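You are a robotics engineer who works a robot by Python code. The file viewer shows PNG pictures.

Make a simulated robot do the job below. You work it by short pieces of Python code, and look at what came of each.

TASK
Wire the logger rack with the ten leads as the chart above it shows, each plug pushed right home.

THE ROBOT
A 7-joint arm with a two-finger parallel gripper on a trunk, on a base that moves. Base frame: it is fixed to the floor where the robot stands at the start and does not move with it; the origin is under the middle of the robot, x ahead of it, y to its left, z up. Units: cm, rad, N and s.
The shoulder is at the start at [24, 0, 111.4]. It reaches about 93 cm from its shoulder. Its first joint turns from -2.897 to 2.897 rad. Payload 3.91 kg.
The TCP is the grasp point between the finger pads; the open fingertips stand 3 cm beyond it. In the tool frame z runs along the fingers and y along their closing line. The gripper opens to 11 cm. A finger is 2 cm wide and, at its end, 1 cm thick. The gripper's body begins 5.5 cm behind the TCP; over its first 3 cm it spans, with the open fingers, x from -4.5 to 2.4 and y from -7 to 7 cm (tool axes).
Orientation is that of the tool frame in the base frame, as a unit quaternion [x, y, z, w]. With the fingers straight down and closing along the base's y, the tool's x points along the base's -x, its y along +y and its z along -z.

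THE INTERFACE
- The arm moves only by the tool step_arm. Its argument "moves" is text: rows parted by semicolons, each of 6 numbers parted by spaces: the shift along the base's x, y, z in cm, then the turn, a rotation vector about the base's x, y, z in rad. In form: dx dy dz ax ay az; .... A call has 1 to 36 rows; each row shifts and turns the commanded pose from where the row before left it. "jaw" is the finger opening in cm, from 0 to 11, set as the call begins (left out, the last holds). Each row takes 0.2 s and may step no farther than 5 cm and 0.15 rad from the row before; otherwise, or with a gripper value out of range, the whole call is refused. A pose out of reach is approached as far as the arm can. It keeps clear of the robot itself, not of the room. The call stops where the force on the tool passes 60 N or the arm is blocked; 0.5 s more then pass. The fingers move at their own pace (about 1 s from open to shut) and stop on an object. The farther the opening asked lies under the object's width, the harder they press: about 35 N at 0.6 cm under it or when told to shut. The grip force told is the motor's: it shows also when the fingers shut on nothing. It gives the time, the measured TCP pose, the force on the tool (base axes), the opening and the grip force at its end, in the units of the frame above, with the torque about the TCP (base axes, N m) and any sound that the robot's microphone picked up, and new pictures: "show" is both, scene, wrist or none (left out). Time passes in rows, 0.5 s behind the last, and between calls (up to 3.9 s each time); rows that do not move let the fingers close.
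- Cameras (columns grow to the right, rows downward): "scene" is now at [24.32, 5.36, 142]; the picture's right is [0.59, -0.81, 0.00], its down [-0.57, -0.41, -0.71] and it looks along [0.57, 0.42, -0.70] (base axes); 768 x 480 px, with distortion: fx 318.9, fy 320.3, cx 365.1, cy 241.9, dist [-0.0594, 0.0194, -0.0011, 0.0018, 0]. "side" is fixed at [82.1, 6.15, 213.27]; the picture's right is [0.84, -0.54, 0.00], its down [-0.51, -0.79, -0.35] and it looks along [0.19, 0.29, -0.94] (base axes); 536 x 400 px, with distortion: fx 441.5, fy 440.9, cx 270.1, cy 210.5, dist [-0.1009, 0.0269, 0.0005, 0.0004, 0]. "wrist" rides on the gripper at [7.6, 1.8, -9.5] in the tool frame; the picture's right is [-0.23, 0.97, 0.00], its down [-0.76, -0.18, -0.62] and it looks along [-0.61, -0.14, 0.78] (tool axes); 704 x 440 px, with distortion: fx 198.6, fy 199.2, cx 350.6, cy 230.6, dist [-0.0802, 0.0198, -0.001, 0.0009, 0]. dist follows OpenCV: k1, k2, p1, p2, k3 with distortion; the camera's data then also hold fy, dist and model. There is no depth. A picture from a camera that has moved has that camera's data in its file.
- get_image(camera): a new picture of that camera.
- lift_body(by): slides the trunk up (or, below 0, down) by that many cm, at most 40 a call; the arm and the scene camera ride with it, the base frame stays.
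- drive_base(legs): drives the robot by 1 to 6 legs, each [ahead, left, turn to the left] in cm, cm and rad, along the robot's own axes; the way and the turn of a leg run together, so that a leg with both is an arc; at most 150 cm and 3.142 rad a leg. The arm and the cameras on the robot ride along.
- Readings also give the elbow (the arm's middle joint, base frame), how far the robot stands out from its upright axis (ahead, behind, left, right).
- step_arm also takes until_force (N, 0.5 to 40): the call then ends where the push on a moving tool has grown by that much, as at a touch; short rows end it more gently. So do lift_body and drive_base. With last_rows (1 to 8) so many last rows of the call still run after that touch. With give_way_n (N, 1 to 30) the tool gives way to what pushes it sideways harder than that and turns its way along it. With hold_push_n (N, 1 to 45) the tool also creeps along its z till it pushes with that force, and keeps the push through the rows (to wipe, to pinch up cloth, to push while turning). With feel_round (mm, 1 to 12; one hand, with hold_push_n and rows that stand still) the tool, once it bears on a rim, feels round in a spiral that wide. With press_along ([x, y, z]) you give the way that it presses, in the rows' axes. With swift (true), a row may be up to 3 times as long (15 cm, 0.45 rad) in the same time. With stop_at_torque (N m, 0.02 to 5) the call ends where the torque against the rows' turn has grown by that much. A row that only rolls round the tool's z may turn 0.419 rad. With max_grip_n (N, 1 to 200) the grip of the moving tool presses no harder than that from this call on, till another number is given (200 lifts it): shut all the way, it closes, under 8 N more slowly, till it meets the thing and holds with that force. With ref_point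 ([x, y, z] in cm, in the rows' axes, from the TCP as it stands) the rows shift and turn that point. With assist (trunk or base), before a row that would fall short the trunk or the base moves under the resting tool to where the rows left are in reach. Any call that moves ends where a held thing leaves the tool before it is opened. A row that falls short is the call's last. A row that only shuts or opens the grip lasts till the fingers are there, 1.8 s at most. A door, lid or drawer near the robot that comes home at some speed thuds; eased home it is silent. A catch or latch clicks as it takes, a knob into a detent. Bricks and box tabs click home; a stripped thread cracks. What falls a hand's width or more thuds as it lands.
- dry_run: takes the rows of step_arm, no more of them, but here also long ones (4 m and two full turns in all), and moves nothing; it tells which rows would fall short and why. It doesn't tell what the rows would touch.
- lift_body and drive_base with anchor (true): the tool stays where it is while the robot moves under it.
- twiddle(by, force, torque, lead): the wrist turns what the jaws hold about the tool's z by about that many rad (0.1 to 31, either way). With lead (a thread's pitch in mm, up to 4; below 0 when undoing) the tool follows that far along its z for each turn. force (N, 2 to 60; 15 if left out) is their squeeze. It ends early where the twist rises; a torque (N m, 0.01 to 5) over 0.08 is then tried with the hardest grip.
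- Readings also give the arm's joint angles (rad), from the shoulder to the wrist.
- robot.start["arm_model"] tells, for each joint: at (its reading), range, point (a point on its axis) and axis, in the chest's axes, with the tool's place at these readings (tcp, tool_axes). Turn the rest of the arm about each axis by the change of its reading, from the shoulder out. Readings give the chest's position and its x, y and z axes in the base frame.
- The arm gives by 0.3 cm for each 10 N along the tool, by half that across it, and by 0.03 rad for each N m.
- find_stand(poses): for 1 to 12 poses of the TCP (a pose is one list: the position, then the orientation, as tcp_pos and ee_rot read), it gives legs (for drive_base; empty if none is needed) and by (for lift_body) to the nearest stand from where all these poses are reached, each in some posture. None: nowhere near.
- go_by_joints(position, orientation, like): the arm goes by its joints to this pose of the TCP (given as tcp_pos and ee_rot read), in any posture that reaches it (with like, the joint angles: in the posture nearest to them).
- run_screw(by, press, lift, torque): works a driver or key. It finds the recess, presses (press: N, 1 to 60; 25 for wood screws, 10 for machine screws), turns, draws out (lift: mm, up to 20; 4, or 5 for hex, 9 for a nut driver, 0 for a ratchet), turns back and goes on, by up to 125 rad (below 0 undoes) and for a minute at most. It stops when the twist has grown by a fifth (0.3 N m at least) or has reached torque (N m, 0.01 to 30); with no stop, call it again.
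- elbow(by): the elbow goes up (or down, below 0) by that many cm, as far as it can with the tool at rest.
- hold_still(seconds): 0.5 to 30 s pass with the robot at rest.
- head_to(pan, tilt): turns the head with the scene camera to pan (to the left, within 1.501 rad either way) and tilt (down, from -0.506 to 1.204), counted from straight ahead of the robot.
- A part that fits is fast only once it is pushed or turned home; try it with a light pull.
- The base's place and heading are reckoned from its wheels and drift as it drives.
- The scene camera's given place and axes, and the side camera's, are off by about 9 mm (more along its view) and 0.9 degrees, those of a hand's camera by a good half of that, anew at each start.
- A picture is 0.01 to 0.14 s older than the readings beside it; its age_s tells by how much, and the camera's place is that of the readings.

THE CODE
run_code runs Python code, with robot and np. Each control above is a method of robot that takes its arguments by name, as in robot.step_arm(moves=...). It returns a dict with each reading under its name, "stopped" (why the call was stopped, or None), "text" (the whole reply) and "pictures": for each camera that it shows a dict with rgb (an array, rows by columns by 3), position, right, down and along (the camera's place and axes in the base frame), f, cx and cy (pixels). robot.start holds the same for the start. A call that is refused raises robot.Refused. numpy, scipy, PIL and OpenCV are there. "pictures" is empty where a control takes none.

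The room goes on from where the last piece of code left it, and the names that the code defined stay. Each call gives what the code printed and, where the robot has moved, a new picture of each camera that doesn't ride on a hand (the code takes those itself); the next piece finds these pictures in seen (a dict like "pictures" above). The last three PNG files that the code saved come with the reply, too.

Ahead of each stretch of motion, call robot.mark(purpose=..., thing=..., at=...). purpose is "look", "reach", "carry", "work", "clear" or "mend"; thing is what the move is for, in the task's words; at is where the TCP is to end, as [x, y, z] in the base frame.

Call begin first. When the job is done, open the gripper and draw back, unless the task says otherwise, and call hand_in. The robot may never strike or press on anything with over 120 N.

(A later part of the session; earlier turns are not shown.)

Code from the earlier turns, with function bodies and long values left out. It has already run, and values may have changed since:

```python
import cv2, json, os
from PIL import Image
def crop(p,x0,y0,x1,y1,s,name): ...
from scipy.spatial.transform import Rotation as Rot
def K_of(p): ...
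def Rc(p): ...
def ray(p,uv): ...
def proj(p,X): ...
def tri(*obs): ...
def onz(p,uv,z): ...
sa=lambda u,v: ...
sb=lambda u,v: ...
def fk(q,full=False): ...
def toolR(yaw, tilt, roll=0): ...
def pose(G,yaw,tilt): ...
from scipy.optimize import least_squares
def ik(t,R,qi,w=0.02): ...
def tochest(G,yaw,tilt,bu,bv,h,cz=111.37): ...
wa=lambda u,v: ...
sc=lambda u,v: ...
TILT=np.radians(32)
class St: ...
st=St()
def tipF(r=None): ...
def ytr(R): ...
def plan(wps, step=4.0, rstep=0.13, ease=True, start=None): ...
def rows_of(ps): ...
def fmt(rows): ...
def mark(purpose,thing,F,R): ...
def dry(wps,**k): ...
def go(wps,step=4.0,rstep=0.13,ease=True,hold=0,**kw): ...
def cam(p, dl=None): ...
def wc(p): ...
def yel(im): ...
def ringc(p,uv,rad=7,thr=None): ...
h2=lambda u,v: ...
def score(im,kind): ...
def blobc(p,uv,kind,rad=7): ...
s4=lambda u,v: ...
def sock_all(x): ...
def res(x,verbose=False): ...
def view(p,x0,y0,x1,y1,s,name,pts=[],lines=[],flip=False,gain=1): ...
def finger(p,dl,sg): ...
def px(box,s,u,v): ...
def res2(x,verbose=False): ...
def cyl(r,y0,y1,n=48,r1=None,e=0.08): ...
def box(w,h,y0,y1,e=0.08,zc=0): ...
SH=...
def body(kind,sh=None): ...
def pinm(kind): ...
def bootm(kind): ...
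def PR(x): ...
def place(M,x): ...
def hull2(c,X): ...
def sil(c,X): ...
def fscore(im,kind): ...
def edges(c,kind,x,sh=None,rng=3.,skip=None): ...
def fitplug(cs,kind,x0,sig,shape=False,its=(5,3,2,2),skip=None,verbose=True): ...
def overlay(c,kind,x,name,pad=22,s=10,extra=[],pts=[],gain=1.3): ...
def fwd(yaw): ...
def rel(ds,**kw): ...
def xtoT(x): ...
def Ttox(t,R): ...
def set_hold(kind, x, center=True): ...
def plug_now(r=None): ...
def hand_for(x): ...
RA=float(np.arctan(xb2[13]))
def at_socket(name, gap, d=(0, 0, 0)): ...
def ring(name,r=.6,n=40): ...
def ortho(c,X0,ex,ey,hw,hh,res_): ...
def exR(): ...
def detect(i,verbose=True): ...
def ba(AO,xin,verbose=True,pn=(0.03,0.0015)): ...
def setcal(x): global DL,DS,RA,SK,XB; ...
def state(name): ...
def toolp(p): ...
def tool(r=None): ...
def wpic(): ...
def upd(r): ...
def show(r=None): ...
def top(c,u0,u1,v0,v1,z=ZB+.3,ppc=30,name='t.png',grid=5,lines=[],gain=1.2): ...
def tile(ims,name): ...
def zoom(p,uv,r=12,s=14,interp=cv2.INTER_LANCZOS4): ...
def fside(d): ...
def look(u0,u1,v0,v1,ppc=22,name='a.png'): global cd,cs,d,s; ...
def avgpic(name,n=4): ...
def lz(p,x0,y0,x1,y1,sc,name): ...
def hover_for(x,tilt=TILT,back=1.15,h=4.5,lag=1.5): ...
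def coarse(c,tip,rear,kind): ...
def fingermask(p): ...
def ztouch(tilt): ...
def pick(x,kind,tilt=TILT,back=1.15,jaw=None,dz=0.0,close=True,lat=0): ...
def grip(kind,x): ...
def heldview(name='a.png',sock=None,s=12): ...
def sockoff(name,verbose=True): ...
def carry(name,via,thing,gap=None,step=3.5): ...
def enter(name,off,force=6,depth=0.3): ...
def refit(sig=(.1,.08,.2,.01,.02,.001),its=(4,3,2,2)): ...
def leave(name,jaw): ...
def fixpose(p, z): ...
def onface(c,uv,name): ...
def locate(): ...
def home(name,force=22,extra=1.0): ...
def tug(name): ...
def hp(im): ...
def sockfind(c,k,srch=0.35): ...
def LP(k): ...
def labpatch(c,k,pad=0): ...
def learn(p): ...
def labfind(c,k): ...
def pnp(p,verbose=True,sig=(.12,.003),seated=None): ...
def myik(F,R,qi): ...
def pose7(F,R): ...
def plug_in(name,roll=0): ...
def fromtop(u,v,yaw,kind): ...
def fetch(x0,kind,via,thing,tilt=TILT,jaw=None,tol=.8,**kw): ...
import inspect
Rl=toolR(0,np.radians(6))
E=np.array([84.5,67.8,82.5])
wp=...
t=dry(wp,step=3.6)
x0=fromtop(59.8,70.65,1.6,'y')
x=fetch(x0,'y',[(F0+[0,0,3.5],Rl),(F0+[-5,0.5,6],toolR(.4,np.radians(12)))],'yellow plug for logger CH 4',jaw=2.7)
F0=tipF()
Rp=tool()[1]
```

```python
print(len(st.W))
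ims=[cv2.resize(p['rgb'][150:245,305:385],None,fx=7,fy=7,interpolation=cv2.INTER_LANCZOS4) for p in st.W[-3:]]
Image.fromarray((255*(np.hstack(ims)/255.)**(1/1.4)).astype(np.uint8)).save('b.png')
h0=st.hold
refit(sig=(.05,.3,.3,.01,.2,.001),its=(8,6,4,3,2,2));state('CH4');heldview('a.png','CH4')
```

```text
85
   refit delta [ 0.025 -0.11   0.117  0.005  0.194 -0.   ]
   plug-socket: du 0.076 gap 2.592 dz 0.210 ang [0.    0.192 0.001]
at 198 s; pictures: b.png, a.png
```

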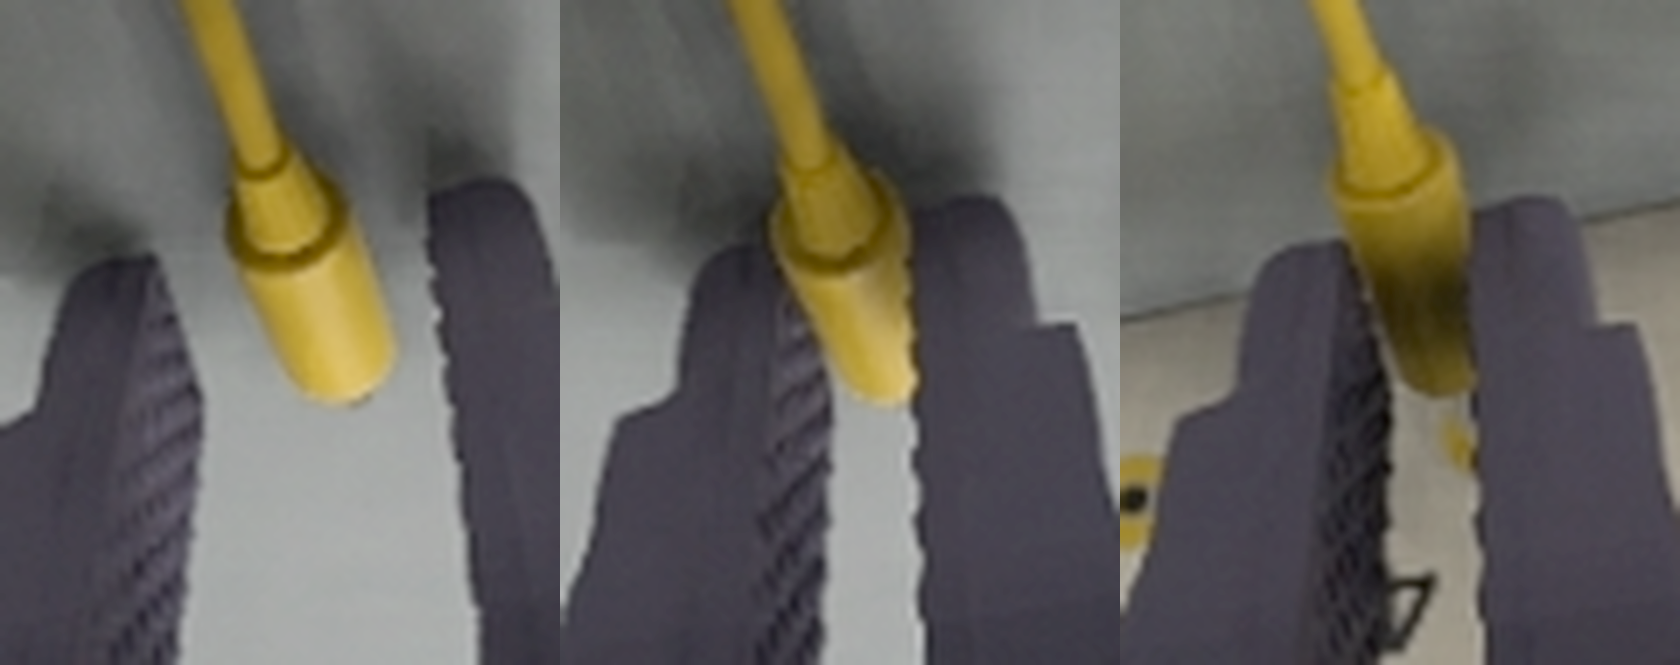

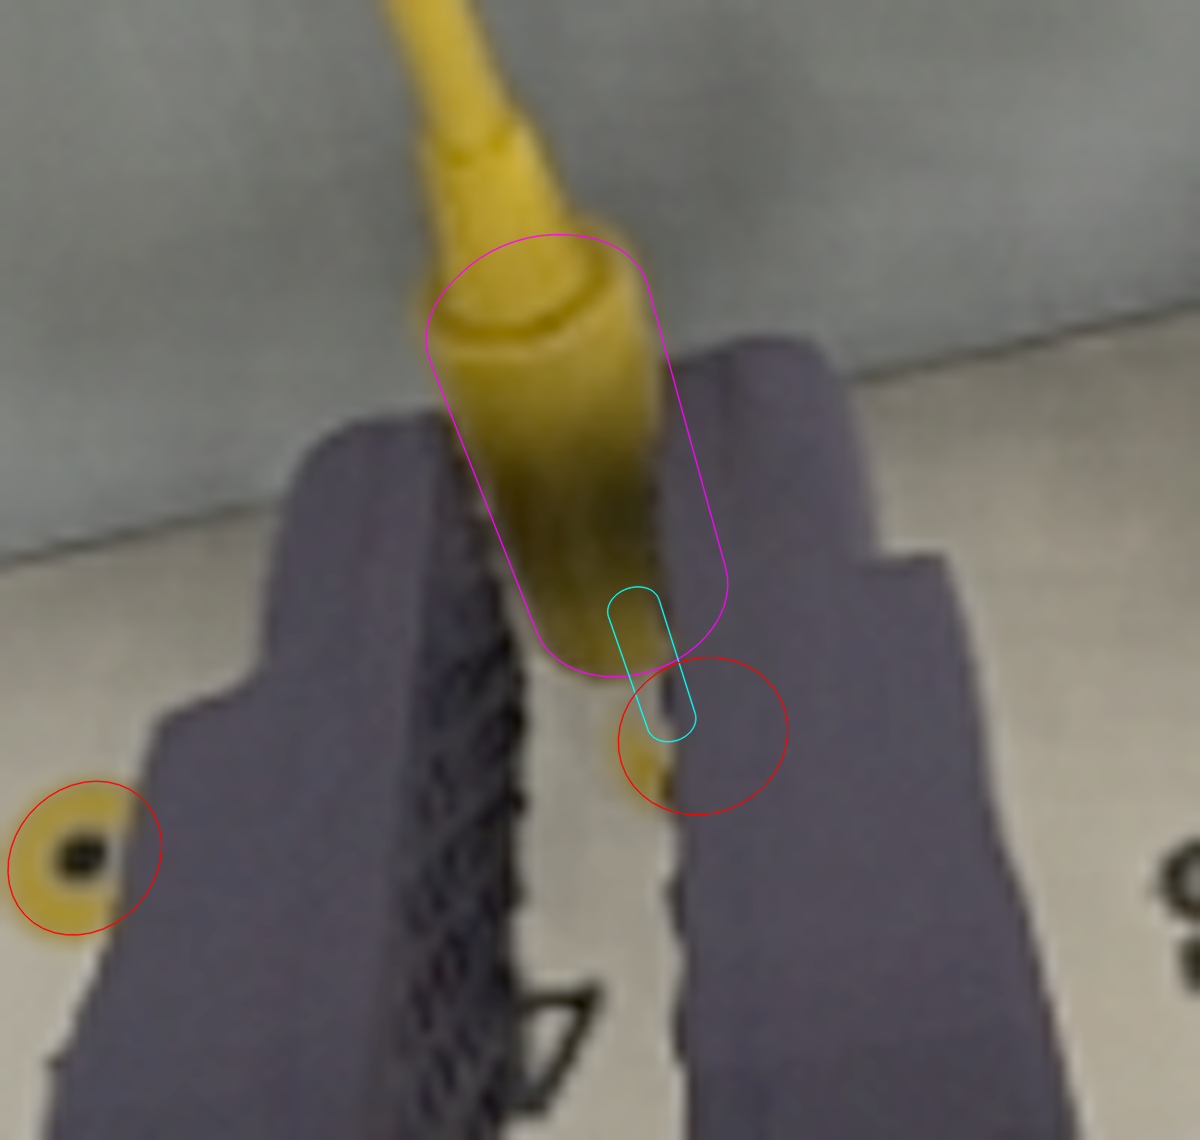

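```python
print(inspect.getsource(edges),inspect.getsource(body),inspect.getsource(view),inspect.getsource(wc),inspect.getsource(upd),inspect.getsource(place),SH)
pa=avgpic('wrist',8)
def circ(x,y,r):
    a=np.linspace(0,2*np.pi,60);return place(np.c_[r*np.cos(a),0*a+y,r*np.sin(a)],x)
c1=wc(st.W[-2]);c2=dict(wc(st.p)) if isinstance(wc(st.p),dict) else None
print(type(c1))
```

```text
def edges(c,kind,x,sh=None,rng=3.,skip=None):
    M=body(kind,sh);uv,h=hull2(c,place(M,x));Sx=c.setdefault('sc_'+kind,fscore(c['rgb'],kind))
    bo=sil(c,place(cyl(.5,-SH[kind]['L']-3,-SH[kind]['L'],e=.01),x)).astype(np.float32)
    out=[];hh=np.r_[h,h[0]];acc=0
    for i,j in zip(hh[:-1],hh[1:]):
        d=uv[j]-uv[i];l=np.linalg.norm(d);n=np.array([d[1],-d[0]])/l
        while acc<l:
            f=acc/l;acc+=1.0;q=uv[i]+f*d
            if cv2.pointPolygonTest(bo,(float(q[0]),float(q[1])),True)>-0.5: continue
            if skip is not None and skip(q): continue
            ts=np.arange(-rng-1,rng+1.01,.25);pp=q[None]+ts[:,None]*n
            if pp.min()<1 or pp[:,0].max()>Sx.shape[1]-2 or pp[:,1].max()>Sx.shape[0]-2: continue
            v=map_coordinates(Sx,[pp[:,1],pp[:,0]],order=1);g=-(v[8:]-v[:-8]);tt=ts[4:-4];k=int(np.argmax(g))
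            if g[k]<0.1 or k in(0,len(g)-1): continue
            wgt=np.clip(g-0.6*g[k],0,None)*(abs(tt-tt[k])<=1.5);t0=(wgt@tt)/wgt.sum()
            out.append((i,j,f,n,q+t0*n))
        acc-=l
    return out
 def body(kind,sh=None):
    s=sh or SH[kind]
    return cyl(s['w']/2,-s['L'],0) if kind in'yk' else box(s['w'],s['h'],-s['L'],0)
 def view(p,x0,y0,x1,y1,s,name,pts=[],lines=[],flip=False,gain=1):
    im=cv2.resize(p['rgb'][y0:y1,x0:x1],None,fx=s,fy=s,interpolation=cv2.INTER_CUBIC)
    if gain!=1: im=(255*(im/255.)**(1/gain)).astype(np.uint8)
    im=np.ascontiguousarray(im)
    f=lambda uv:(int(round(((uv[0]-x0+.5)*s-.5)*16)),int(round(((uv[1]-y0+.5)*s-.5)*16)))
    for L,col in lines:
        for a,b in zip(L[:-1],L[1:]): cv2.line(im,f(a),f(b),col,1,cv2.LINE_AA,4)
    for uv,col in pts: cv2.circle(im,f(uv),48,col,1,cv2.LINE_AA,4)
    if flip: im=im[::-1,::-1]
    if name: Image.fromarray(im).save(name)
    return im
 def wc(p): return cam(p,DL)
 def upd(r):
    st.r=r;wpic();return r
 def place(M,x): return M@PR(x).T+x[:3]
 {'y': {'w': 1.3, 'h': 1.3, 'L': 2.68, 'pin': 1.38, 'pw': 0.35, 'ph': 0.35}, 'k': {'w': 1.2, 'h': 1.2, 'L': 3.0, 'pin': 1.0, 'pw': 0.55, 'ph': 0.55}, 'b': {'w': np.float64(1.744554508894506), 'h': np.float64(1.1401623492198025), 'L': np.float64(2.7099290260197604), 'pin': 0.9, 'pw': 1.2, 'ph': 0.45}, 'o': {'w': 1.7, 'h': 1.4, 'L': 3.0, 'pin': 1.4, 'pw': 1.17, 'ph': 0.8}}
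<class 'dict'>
at 198 s; pictures: none, as the robot has not moved
```

```python
c1=wc(st.W[-2]);c2=wc(st.p);c2['rgb']=pa['rgb']
# pose at the grip: old hold placed with that picture's tool pose
def hold_in(c,h):
    # same relation to the camera as now
    k,ht,hR=h;t,R=tool();pt=t+R@ht;pR=R@hR;return pt,pR
hN=st.hold;st.hold=h0;xg=plug_now();st.hold=hN;xn=plug_now()
cg=dict(c2);cg['rgb']=st.W[-2]['rgb']
for cc in (cg,c2):
    for k in [k for k in cc if k.startswith('sc_')]: del cc[k]
def rings(c,x): return [(proj(c,circ(x,-2.68,.65)),(255,0,255)),(proj(c,circ(x,0,.65)),(0,255,255)),(proj(c,circ(x,-2.68,.5)),(0,0,255)),(proj(c,circ(x,-3.6,.28)),(255,0,0))]
a=view(cg,325,152,368,212,18,None,lines=rings(cg,xg),gain=1.4);b=view(c2,325,152,368,212,18,None,lines=rings(c2,xn),gain=1.4)
Image.fromarray(np.hstack([a,b])).save('a.png');print(xg,xn)
```

```text
[53.932 98.326 85.124  0.005 -0.002  0.001] [53.957 98.216 85.241  0.01   0.192  0.001]
at 198 s; pictures: a.png
```

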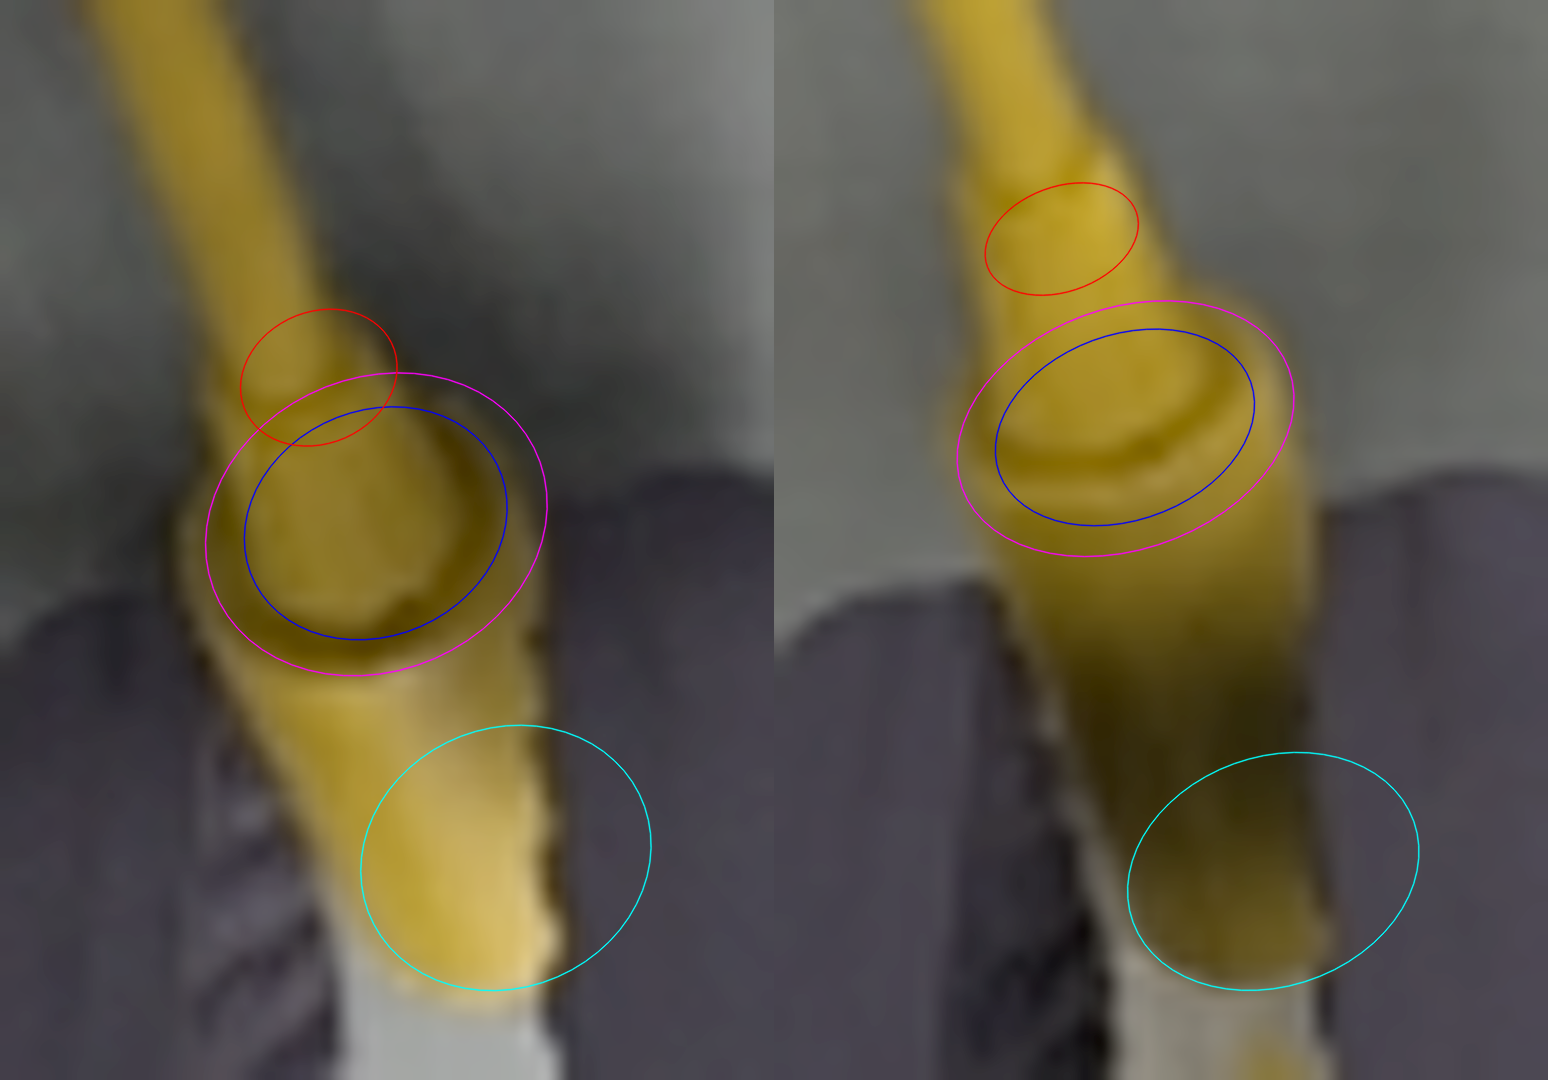

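```python
def low(c,x,y,r):
    uv=proj(c,circ(x,y,r));return (uv[:,1].max()-152+.5)*18
def wid(c,x,y,r):
    uv=proj(c,circ(x,y,r));return np.ptp(uv[:,0])*18
def mk(z,base): 
    x=base.copy();x[1]+=z[0];x[2]+=z[1];x[4]=z[2];return x
# calibrate on the grip picture
r=least_squares(lambda z:[low(cg,mk([z[0],0,0],xg),-.05,.63)-1002,low(cg,mk([z[0],0,0],xg),-2.68+z[1],.63)-680,low(cg,mk([z[0],0,0],xg),-z[2],.27)-415],[0,0,3.7]);print(r.x)
dv,dr,le=r.x;xg2=mk([dv,0,0],xg);print('w',wid(cg,xg2,-2.68,.65))
for dz in (-.3,-.15,0,.15,.3):
    f_=lambda z:[low(c2,mk([z[0],dz,z[1]],xg2),-.05,.63)-985,low(c2,mk([z[0],dz,z[1]],xg2),-2.68+dr,.63)-505,low(c2,mk([z[0],dz,z[1]],xg2),-le,.27)-208]
    r=least_squares(f_,[0,.2]);x_=mk([r.x[0],dz,r.x[1]],xg2);print(dz,r.x,r.fun,'w',wid(c2,x_,-2.68,.65))
for cc in (cg,c2):
    x_=xg2 if cc is cg else mk([0,0,.25],xg2)
    t,R=tool();w=st.r['width']/2+.1;e=proj(cc,np.array([[.9,w,2.9],[1,w,-2]])@R.T+t)
    def skip(q): return q[1]>e[0,1]-2 and q[0]>e[0,0]+(q[1]-e[0,1])*(e[1,0]-e[0,0])/(e[1,1]-e[0,1])-3
    x_=fitplug([cc],'y',x_,(.1,.5,.5,.02,.3,.001),its=(5,4,3,2,2),skip=skip)
print(tipF())
```

```text
[ 0.208 -0.132  3.968]
w 336.8780530223064
-0.3 [0.728 0.318] [ 0.122  2.221 -1.942] w 307.60954683458533
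-0.15 [0.386 0.284] [ 0.16   5.395 -4.608] w 316.6638192533221
0 [0.045 0.252] [ 0.021  8.663 -7.212] w 326.15794904779125
0.15 [-0.295  0.22 ] [-0.185 11.973 -9.784] w 336.08353373391026
0.3 [-0.633  0.19 ] [ -0.478  15.385 -12.356] w 346.50525135965586
fit [53.955 98.044 85.335  0.014 -0.022  0.001] n [39] med 0.16
fit [53.977 98.276 85.248  0.019  0.267  0.001] n [51] med 0.14
[53.929 97.204 85.096]
at 198 s; pictures: none, as the robot has not moved
```

```python
F0,R0=tipF(),tool()[1];f=fwd(RA)
mark('mend','yellow plug (slipped in the fingers; grip it deeper)',F0+[0,-.6,-2.6],R0)
rel([[0,-.3,-.9],[0,-.3,-.6],[0,0,-.3]],until_force=3)
rel([[0,0,0]],jaw=1.75)
rel([[0,0,-.3],[0,0,-.25],[0,0,-.2],[0,0,-.15],[0,0,-.12]],until_force=2.5);locate()
F=tipF();x0=np.r_[F[0],F[1]+1.15,82.68,0,0,0]
x=fitplug([wc(st.p)],'y',x0,[.3,.4,.01,.15,.01,.01],its=(7,4,3,2));overlay(wc(st.p),'y',x,'b.png',pad=30,s=10);print(F,x)
```

```text
#85 F [53.98 96.57 83.25] ytr [0.012 0.556 0.001] f [ 0.1 -0.3  2.6] w 1.12 g 35.0 q [ 0.72  1.18 -1.56  1.99  0.81 -1.36  0.84] ez 99 
#86 F [53.98 96.57 83.25] ytr [0.012 0.556 0.001] f [-0.1 -0.2  0.9] w 1.73 g 0.0 q [ 0.72  1.18 -1.56  1.99  0.81 -1.36  0.84] ez 99 
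#87 F [54.   96.57 83.03] ytr [0.012 0.553 0.001] f [ 0.2  0.  -1. ] w 1.74 g 0.6 q [ 0.72  1.18 -1.56  1.99  0.81 -1.36  0.84] ez 98 ['stopped in row 2: the force on the tool changed by as much a']
   pnp SYNC NET LDC ch1* CH2 CH6 cam2* LSYNC LNET [-0.15 -0.01  0.11] sd [0.02 0.01 0.01] res 0.15
fit [53.799 97.942 82.681  0.167 -0.001  0.   ] n [35] med 0.46
[53.843 96.552 83.142] [53.799 97.942 82.681  0.167 -0.001  0.   ]
at 201 s; pictures: scene, side, b.png
```

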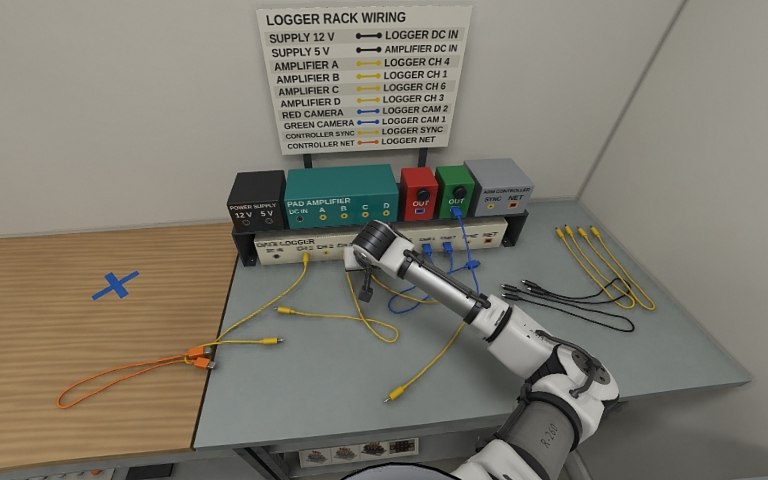

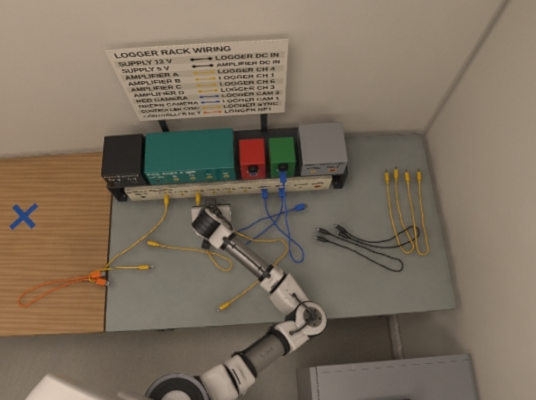

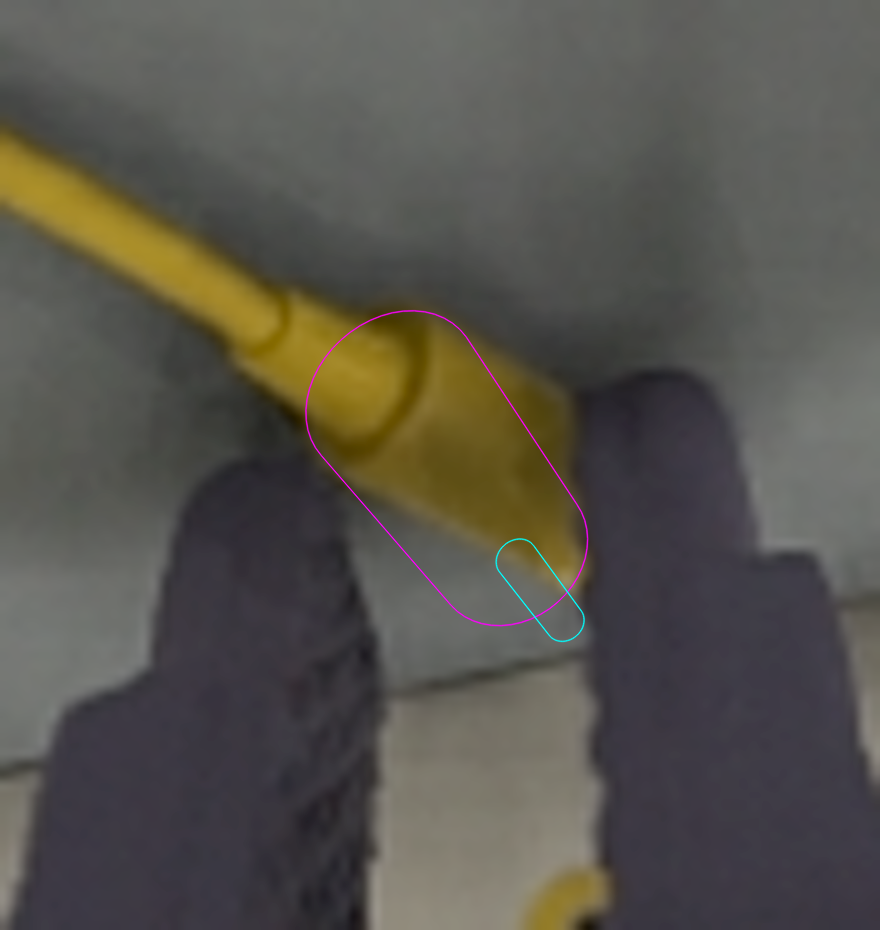

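```python
c=wc(st.p);t,R=tool();w=st.r['width']/2+.1;e=proj(c,np.array([[.9,w,2.9],[1,w,-2]])@R.T+t)
def skip(q): return q[1]>e[0,1]-2 and q[0]>e[0,0]+(q[1]-e[0,1])*(e[1,0]-e[0,0])/(e[1,1]-e[0,1])-3
rear=x[:3]-2.68*fwd(x[3]);x0=np.r_[rear+2.68*fwd(.5),.5,0,0]
x=fitplug([c],'y',x0,[.4,.4,.01,.15,.01,.01],its=(7,4,3,2),skip=skip);overlay(c,'y',x,'b.png',pad=30,s=10);print(x, x[:3]-1.15*fwd(x[3]))
```

```text
fit [52.978 97.604 82.68   0.536  0.     0.   ] n [50] med 0.17
[52.978 97.604 82.68   0.536  0.     0.   ] [53.565 96.615 82.68 ]
at 201 s; pictures: b.png
```

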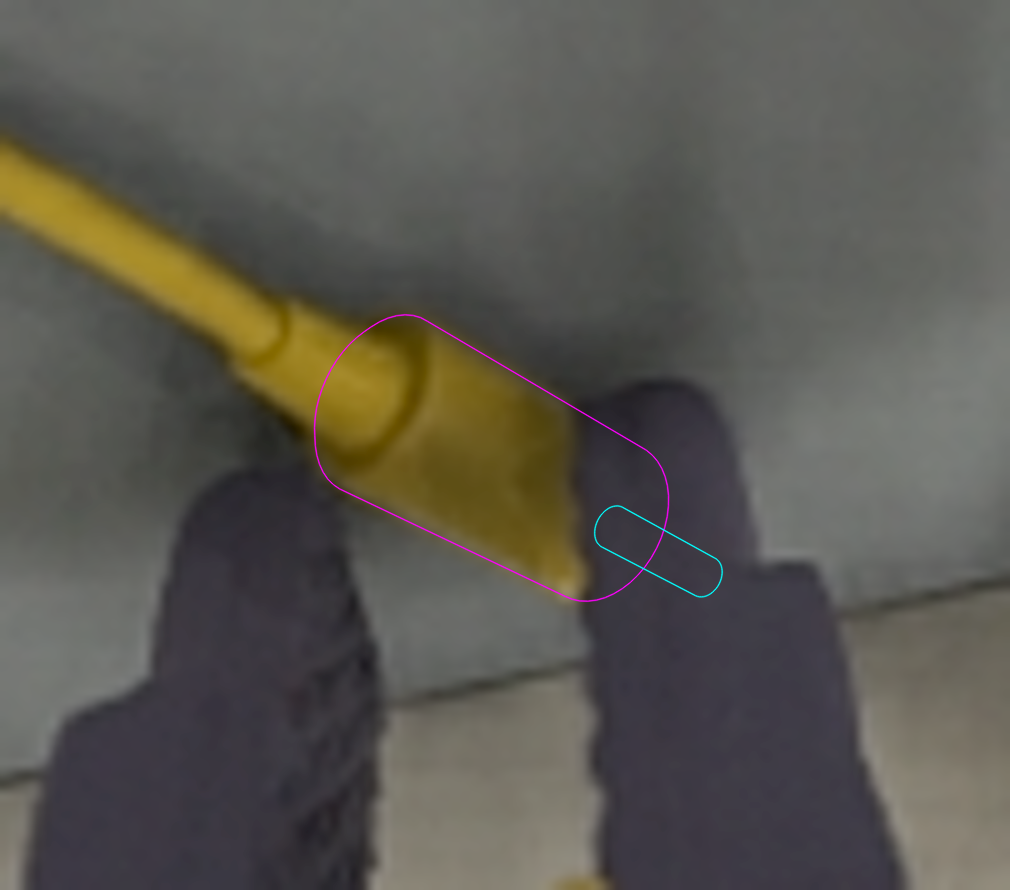

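```python
G=x[:3]-1.15*fwd(x[3]);G[2]=83.15;Rg=toolR(.58,TILT)
mark('mend','yellow plug (grip it deeper)',G-[0,0,.7],Rg)
go([(G,Rg)],jaw=2.7);locate()
def skipper(c):
    t,R=tool();w=st.r['width']/2+.1;e=proj(c,np.array([[.9,w,2.9],[1,w,-2]])@R.T+t)
    return lambda q: q[1]>e[0,1]-2 and q[0]>e[0,0]+(q[1]-e[0,1])*(e[1,0]-e[0,0])/(e[1,1]-e[0,1])-3
c=wc(st.p);x=fitplug([c],'y',x,[.4,.4,.01,.15,.01,.01],its=(7,4,3,2),skip=skipper(c));overlay(c,'y',x,'b.png',pad=30,s=10);print(tipF(), x[:3]-1.15*fwd(x[3]))
```

```text
#88 F [53.51 96.75 83.19] ytr [ 0.575  0.562 -0.005] f [-0.1  0.2  0.1] w 2.76 g 0.0 q [ 0.79  1.22 -1.56  1.88  1.18 -1.13  0.11] ez 100 
   pnp CH5 CH6 cam1* [ 0.07 -0.09 -0.06] sd [0.02 0.05 0.03] res 0.16
fit [52.985 97.729 82.68   0.522  0.002  0.   ] n [71] med 0.28
[53.58  96.658 83.129] [53.558 96.732 82.68 ]
at 203 s; pictures: scene, side, b.png
```

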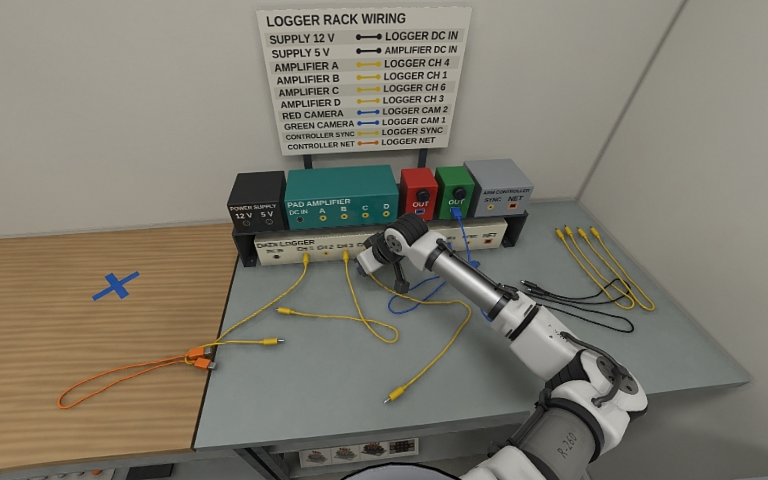

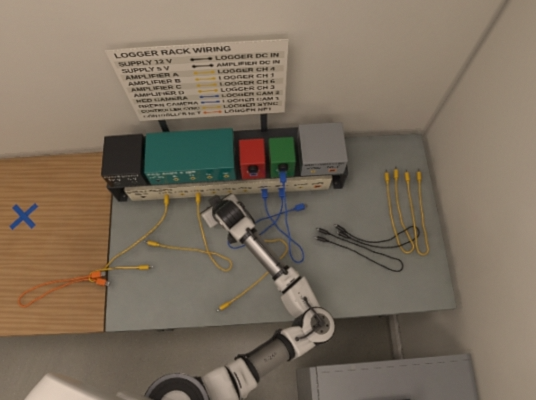

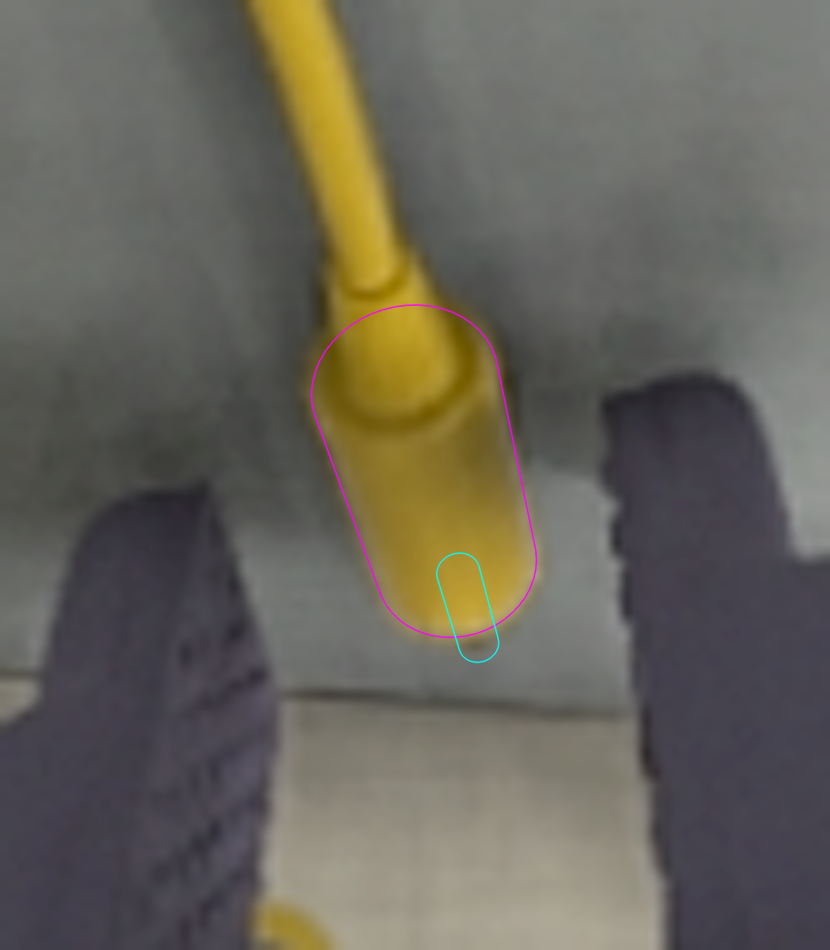

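```python
Rg=toolR(x[3],TILT);G=x[:3]-1.05*fwd(x[3]);G[2]=82.3
F0,R0=tipF(),tool()[1];rv=Rot.from_matrix(Rg@R0.T).as_rotvec();dd=G-F0
rel([np.r_[dd[0],dd[1],dd[2]*.4,rv],[0,0,dd[2]*.25],[0,0,dd[2]*.2],[0,0,dd[2]*.15]],until_force=3);locate();print(tipF())
c=wc(st.p);x=fitplug([c],'y',x,[.3,.3,.01,.1,.01,.01],its=(5,3,2),skip=skipper(c))
grip('y',x);refit();heldview('b.png')
F,R=hand_for(at_socket('CH4',2.2));mark('mend','yellow lead back to CH4',F,R)
go([(tipF()+[0,-.2,1.2],tool()[1]),(F-.4*fwd(RA),R),(F,R)],step=1.5);locate();refit();state('CH4');heldview('a.png','CH4')
```

```text
#89 F [53.58 96.87 82.61] ytr [0.528 0.561 0.005] f [-0.2  1.6  1.5] w 2.77 g 0.2 q [ 0.79  1.22 -1.57  1.88  1.15 -1.12  0.17] ez 100 
   pnp CH5 CH6 cam1* [ 0.03 -0.1  -0.07] sd [0.02 0.05 0.03] res 0.19
[53.611 96.775 82.543]
fit [52.968 97.725 82.679  0.529  0.004  0.   ] n [71] med 0.17
#90 F [53.59 96.84 82.54] ytr [0.525 0.557 0.002] f [1.2 0.7 3.4] w 1.1 g 35.4 q [ 0.79  1.23 -1.57  1.89  1.15 -1.13  0.18] ez 100 
   hold [0.   1.08 0.14]
   refit delta [ 0.092  0.008  0.1    0.003  0.003 -0.   ]
#91 F [53.79 97.68 84.51] ytr [0.003 0.553 0.002] f [-0.1  0.2 -1.3] w 1.1 g 34.9 q [ 0.69  1.22 -1.53  1.96  0.85 -1.36  0.85] ez 100 
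   pnp ADC SYNC LDC ch1* CH2 ch2* ch3* CH6 ch6* cam1* cam2* LSYNC LNET [ 0.04 -0.06  0.09] sd [0.01 0.01 0.01] res 1.96
   refit delta [ 0.023 -0.01  -0.073 -0.001  0.    -0.   ]
   plug-socket: du 0.053 gap 2.159 dz -0.267 ang [-0.005 -0.     0.002]
at 207 s; pictures: scene, side, b.png, a.png
```

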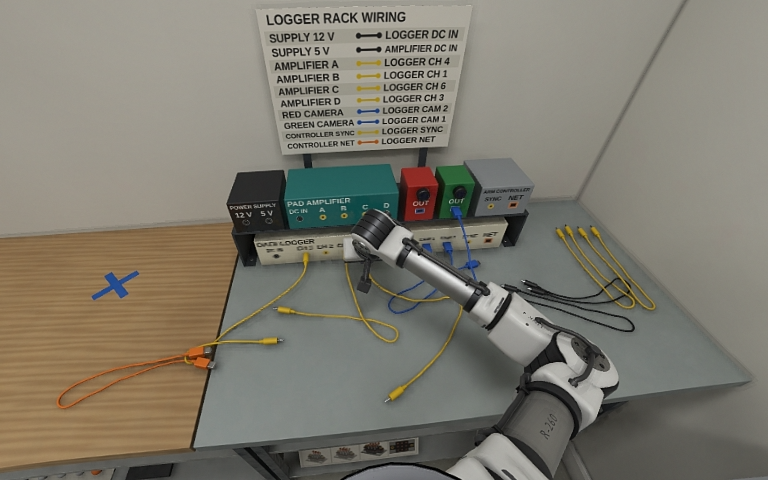

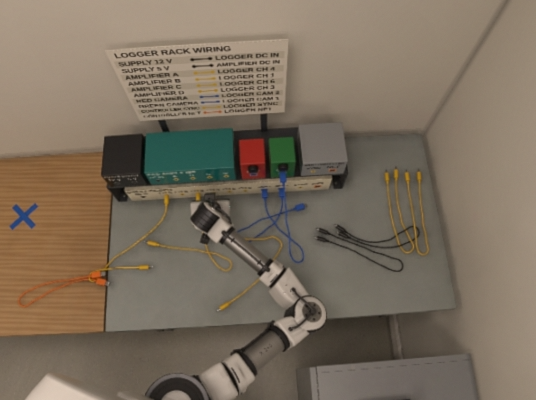

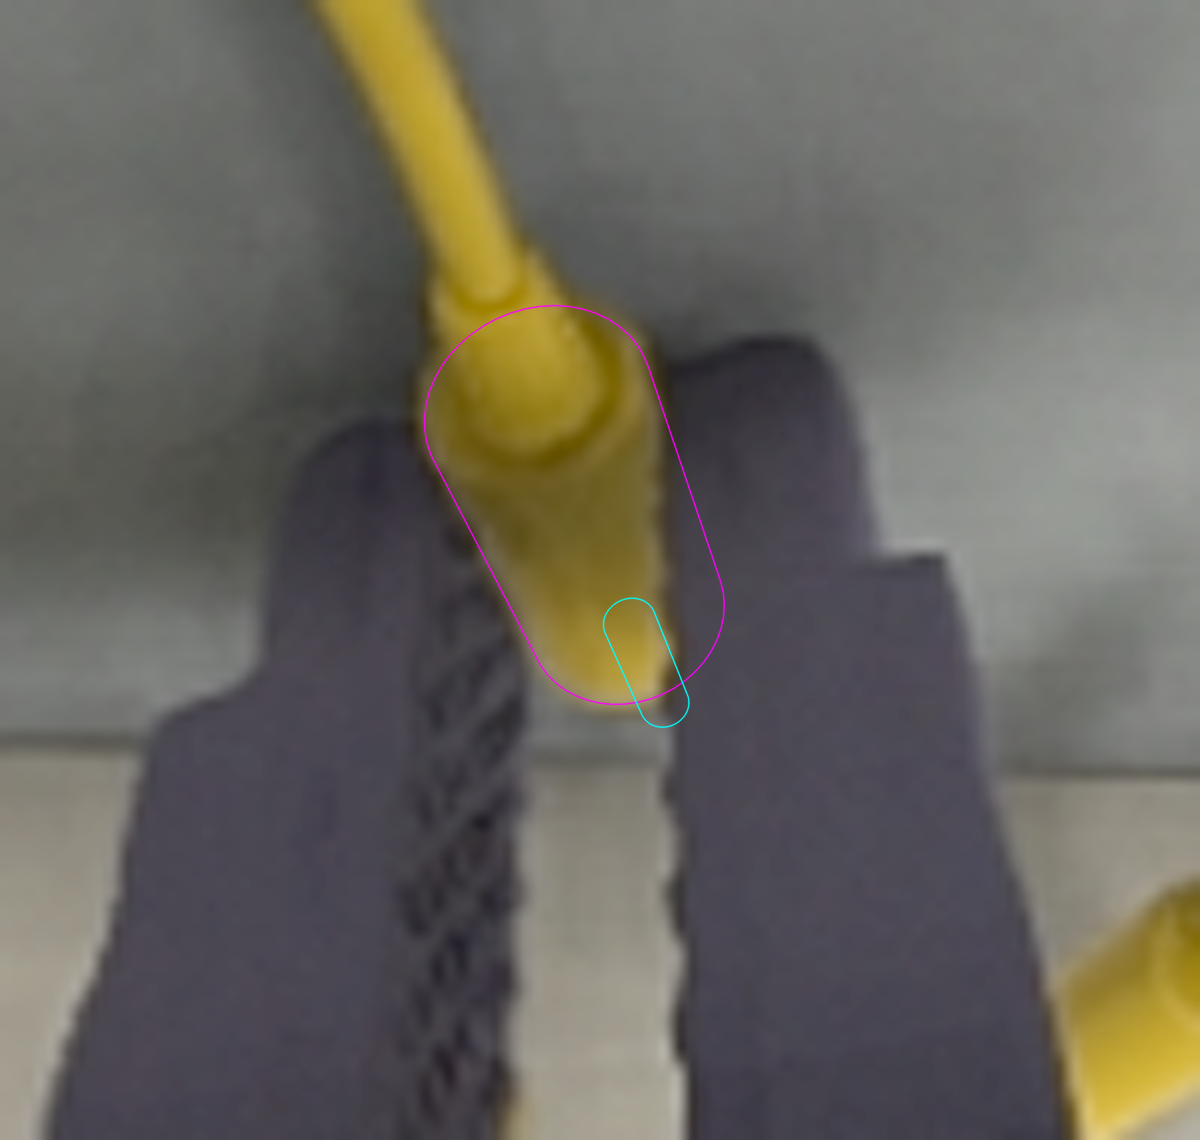

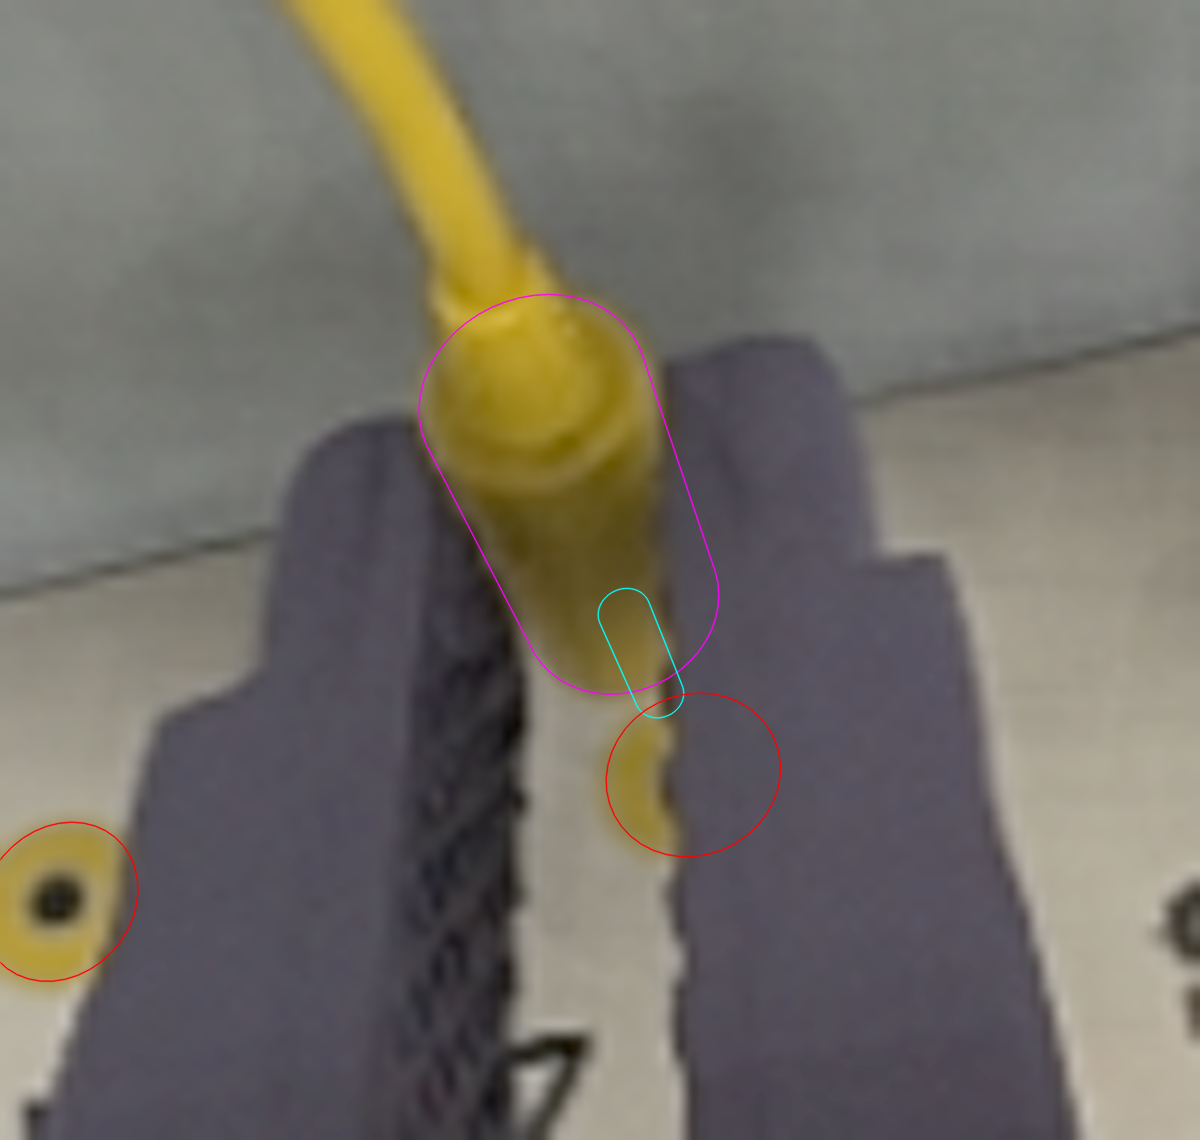

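```python
ok=plug_in('CH4');print(ok);heldview('a.png','CH4')
look(25,90,58,102,ppc=20,name='b.png')
```

```text
   plug-socket: du 0.053 gap 2.159 dz -0.267 ang [-0.005 -0.     0.002]
#92 F [53.57 98.04 84.88] ytr [0.006 0.55  0.002] f [0.3 0.1 0. ] w 1.1 g 34.9 q [ 0.68  1.22 -1.52  1.95  0.86 -1.36  0.84] ez 100 
   pnp ADC SYNC LDC ch1* CH2 ch2* ch3* CH5 CH6 ch6* cam1* cam2* LSYNC LNET [ 0.12 -0.08 -0.03] sd [0.01 0.01 0.01] res 1.83
   plug-socket: du -0.084 gap 1.814 dz -0.022 ang [-0.002 -0.001  0.002]
#93 F [53.76 99.34 84.89] ytr [0.006 0.552 0.   ] f [ 1.7 -0.3  0.5] w 1.1 g 35.2 q [ 0.65  1.22 -1.51  1.9   0.86 -1.35  0.82] ez 100 ['stopped in row 10: the force on the tool changed by as much ']
   pnp ADC SYNC LDC ch1* CH2 ch2* ch3* CH5 CH6 ch6* cam1* cam2* LSYNC LNET [-0.01 -0.08 -0.02] sd [0.01 0.01 0.01] res 2.58
   plug-socket: du -0.006 gap 0.523 dz -0.001 ang [-0.003 -0.     0.002]
   plug-socket: du -0.006 gap 0.523 dz -0.001 ang [-0.003 -0.     0.002]
#94 F [53.79 99.75 84.88] ytr [ 0.007  0.536 -0.004] f [ 0.2 -3.9  2. ] w 1.1 g 34.8 q [ 0.63  1.23 -1.5   1.87  0.88 -1.36  0.81] ez 100 ['heard: snap', 'stopped in row 9: the force on the tool changed by as much a']
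#95 F [53.7  99.7  84.82] ytr [0.003 0.552 0.001] f [2.  1.9 0.7] w 1.1 g 34.9 q [ 0.64  1.22 -1.5   1.88  0.86 -1.36  0.82] ez 100 
   pnp SYNC ch1* CH2 ch2* ch3* CH5 ch5* CH6 ch6* cam1* cam2* LSYNC LNET [0.05 0.04 0.03] sd [0.01 0.01 0.01] res 0.11
   plug-socket: du -0.004 gap 0.042 dz -0.020 ang [-0.004  0.003  0.001]
    CH4 ['heard: snap'] pull 1.9 gap 0.04
True
at 213 s; pictures: scene, side, a.png, b.png
```

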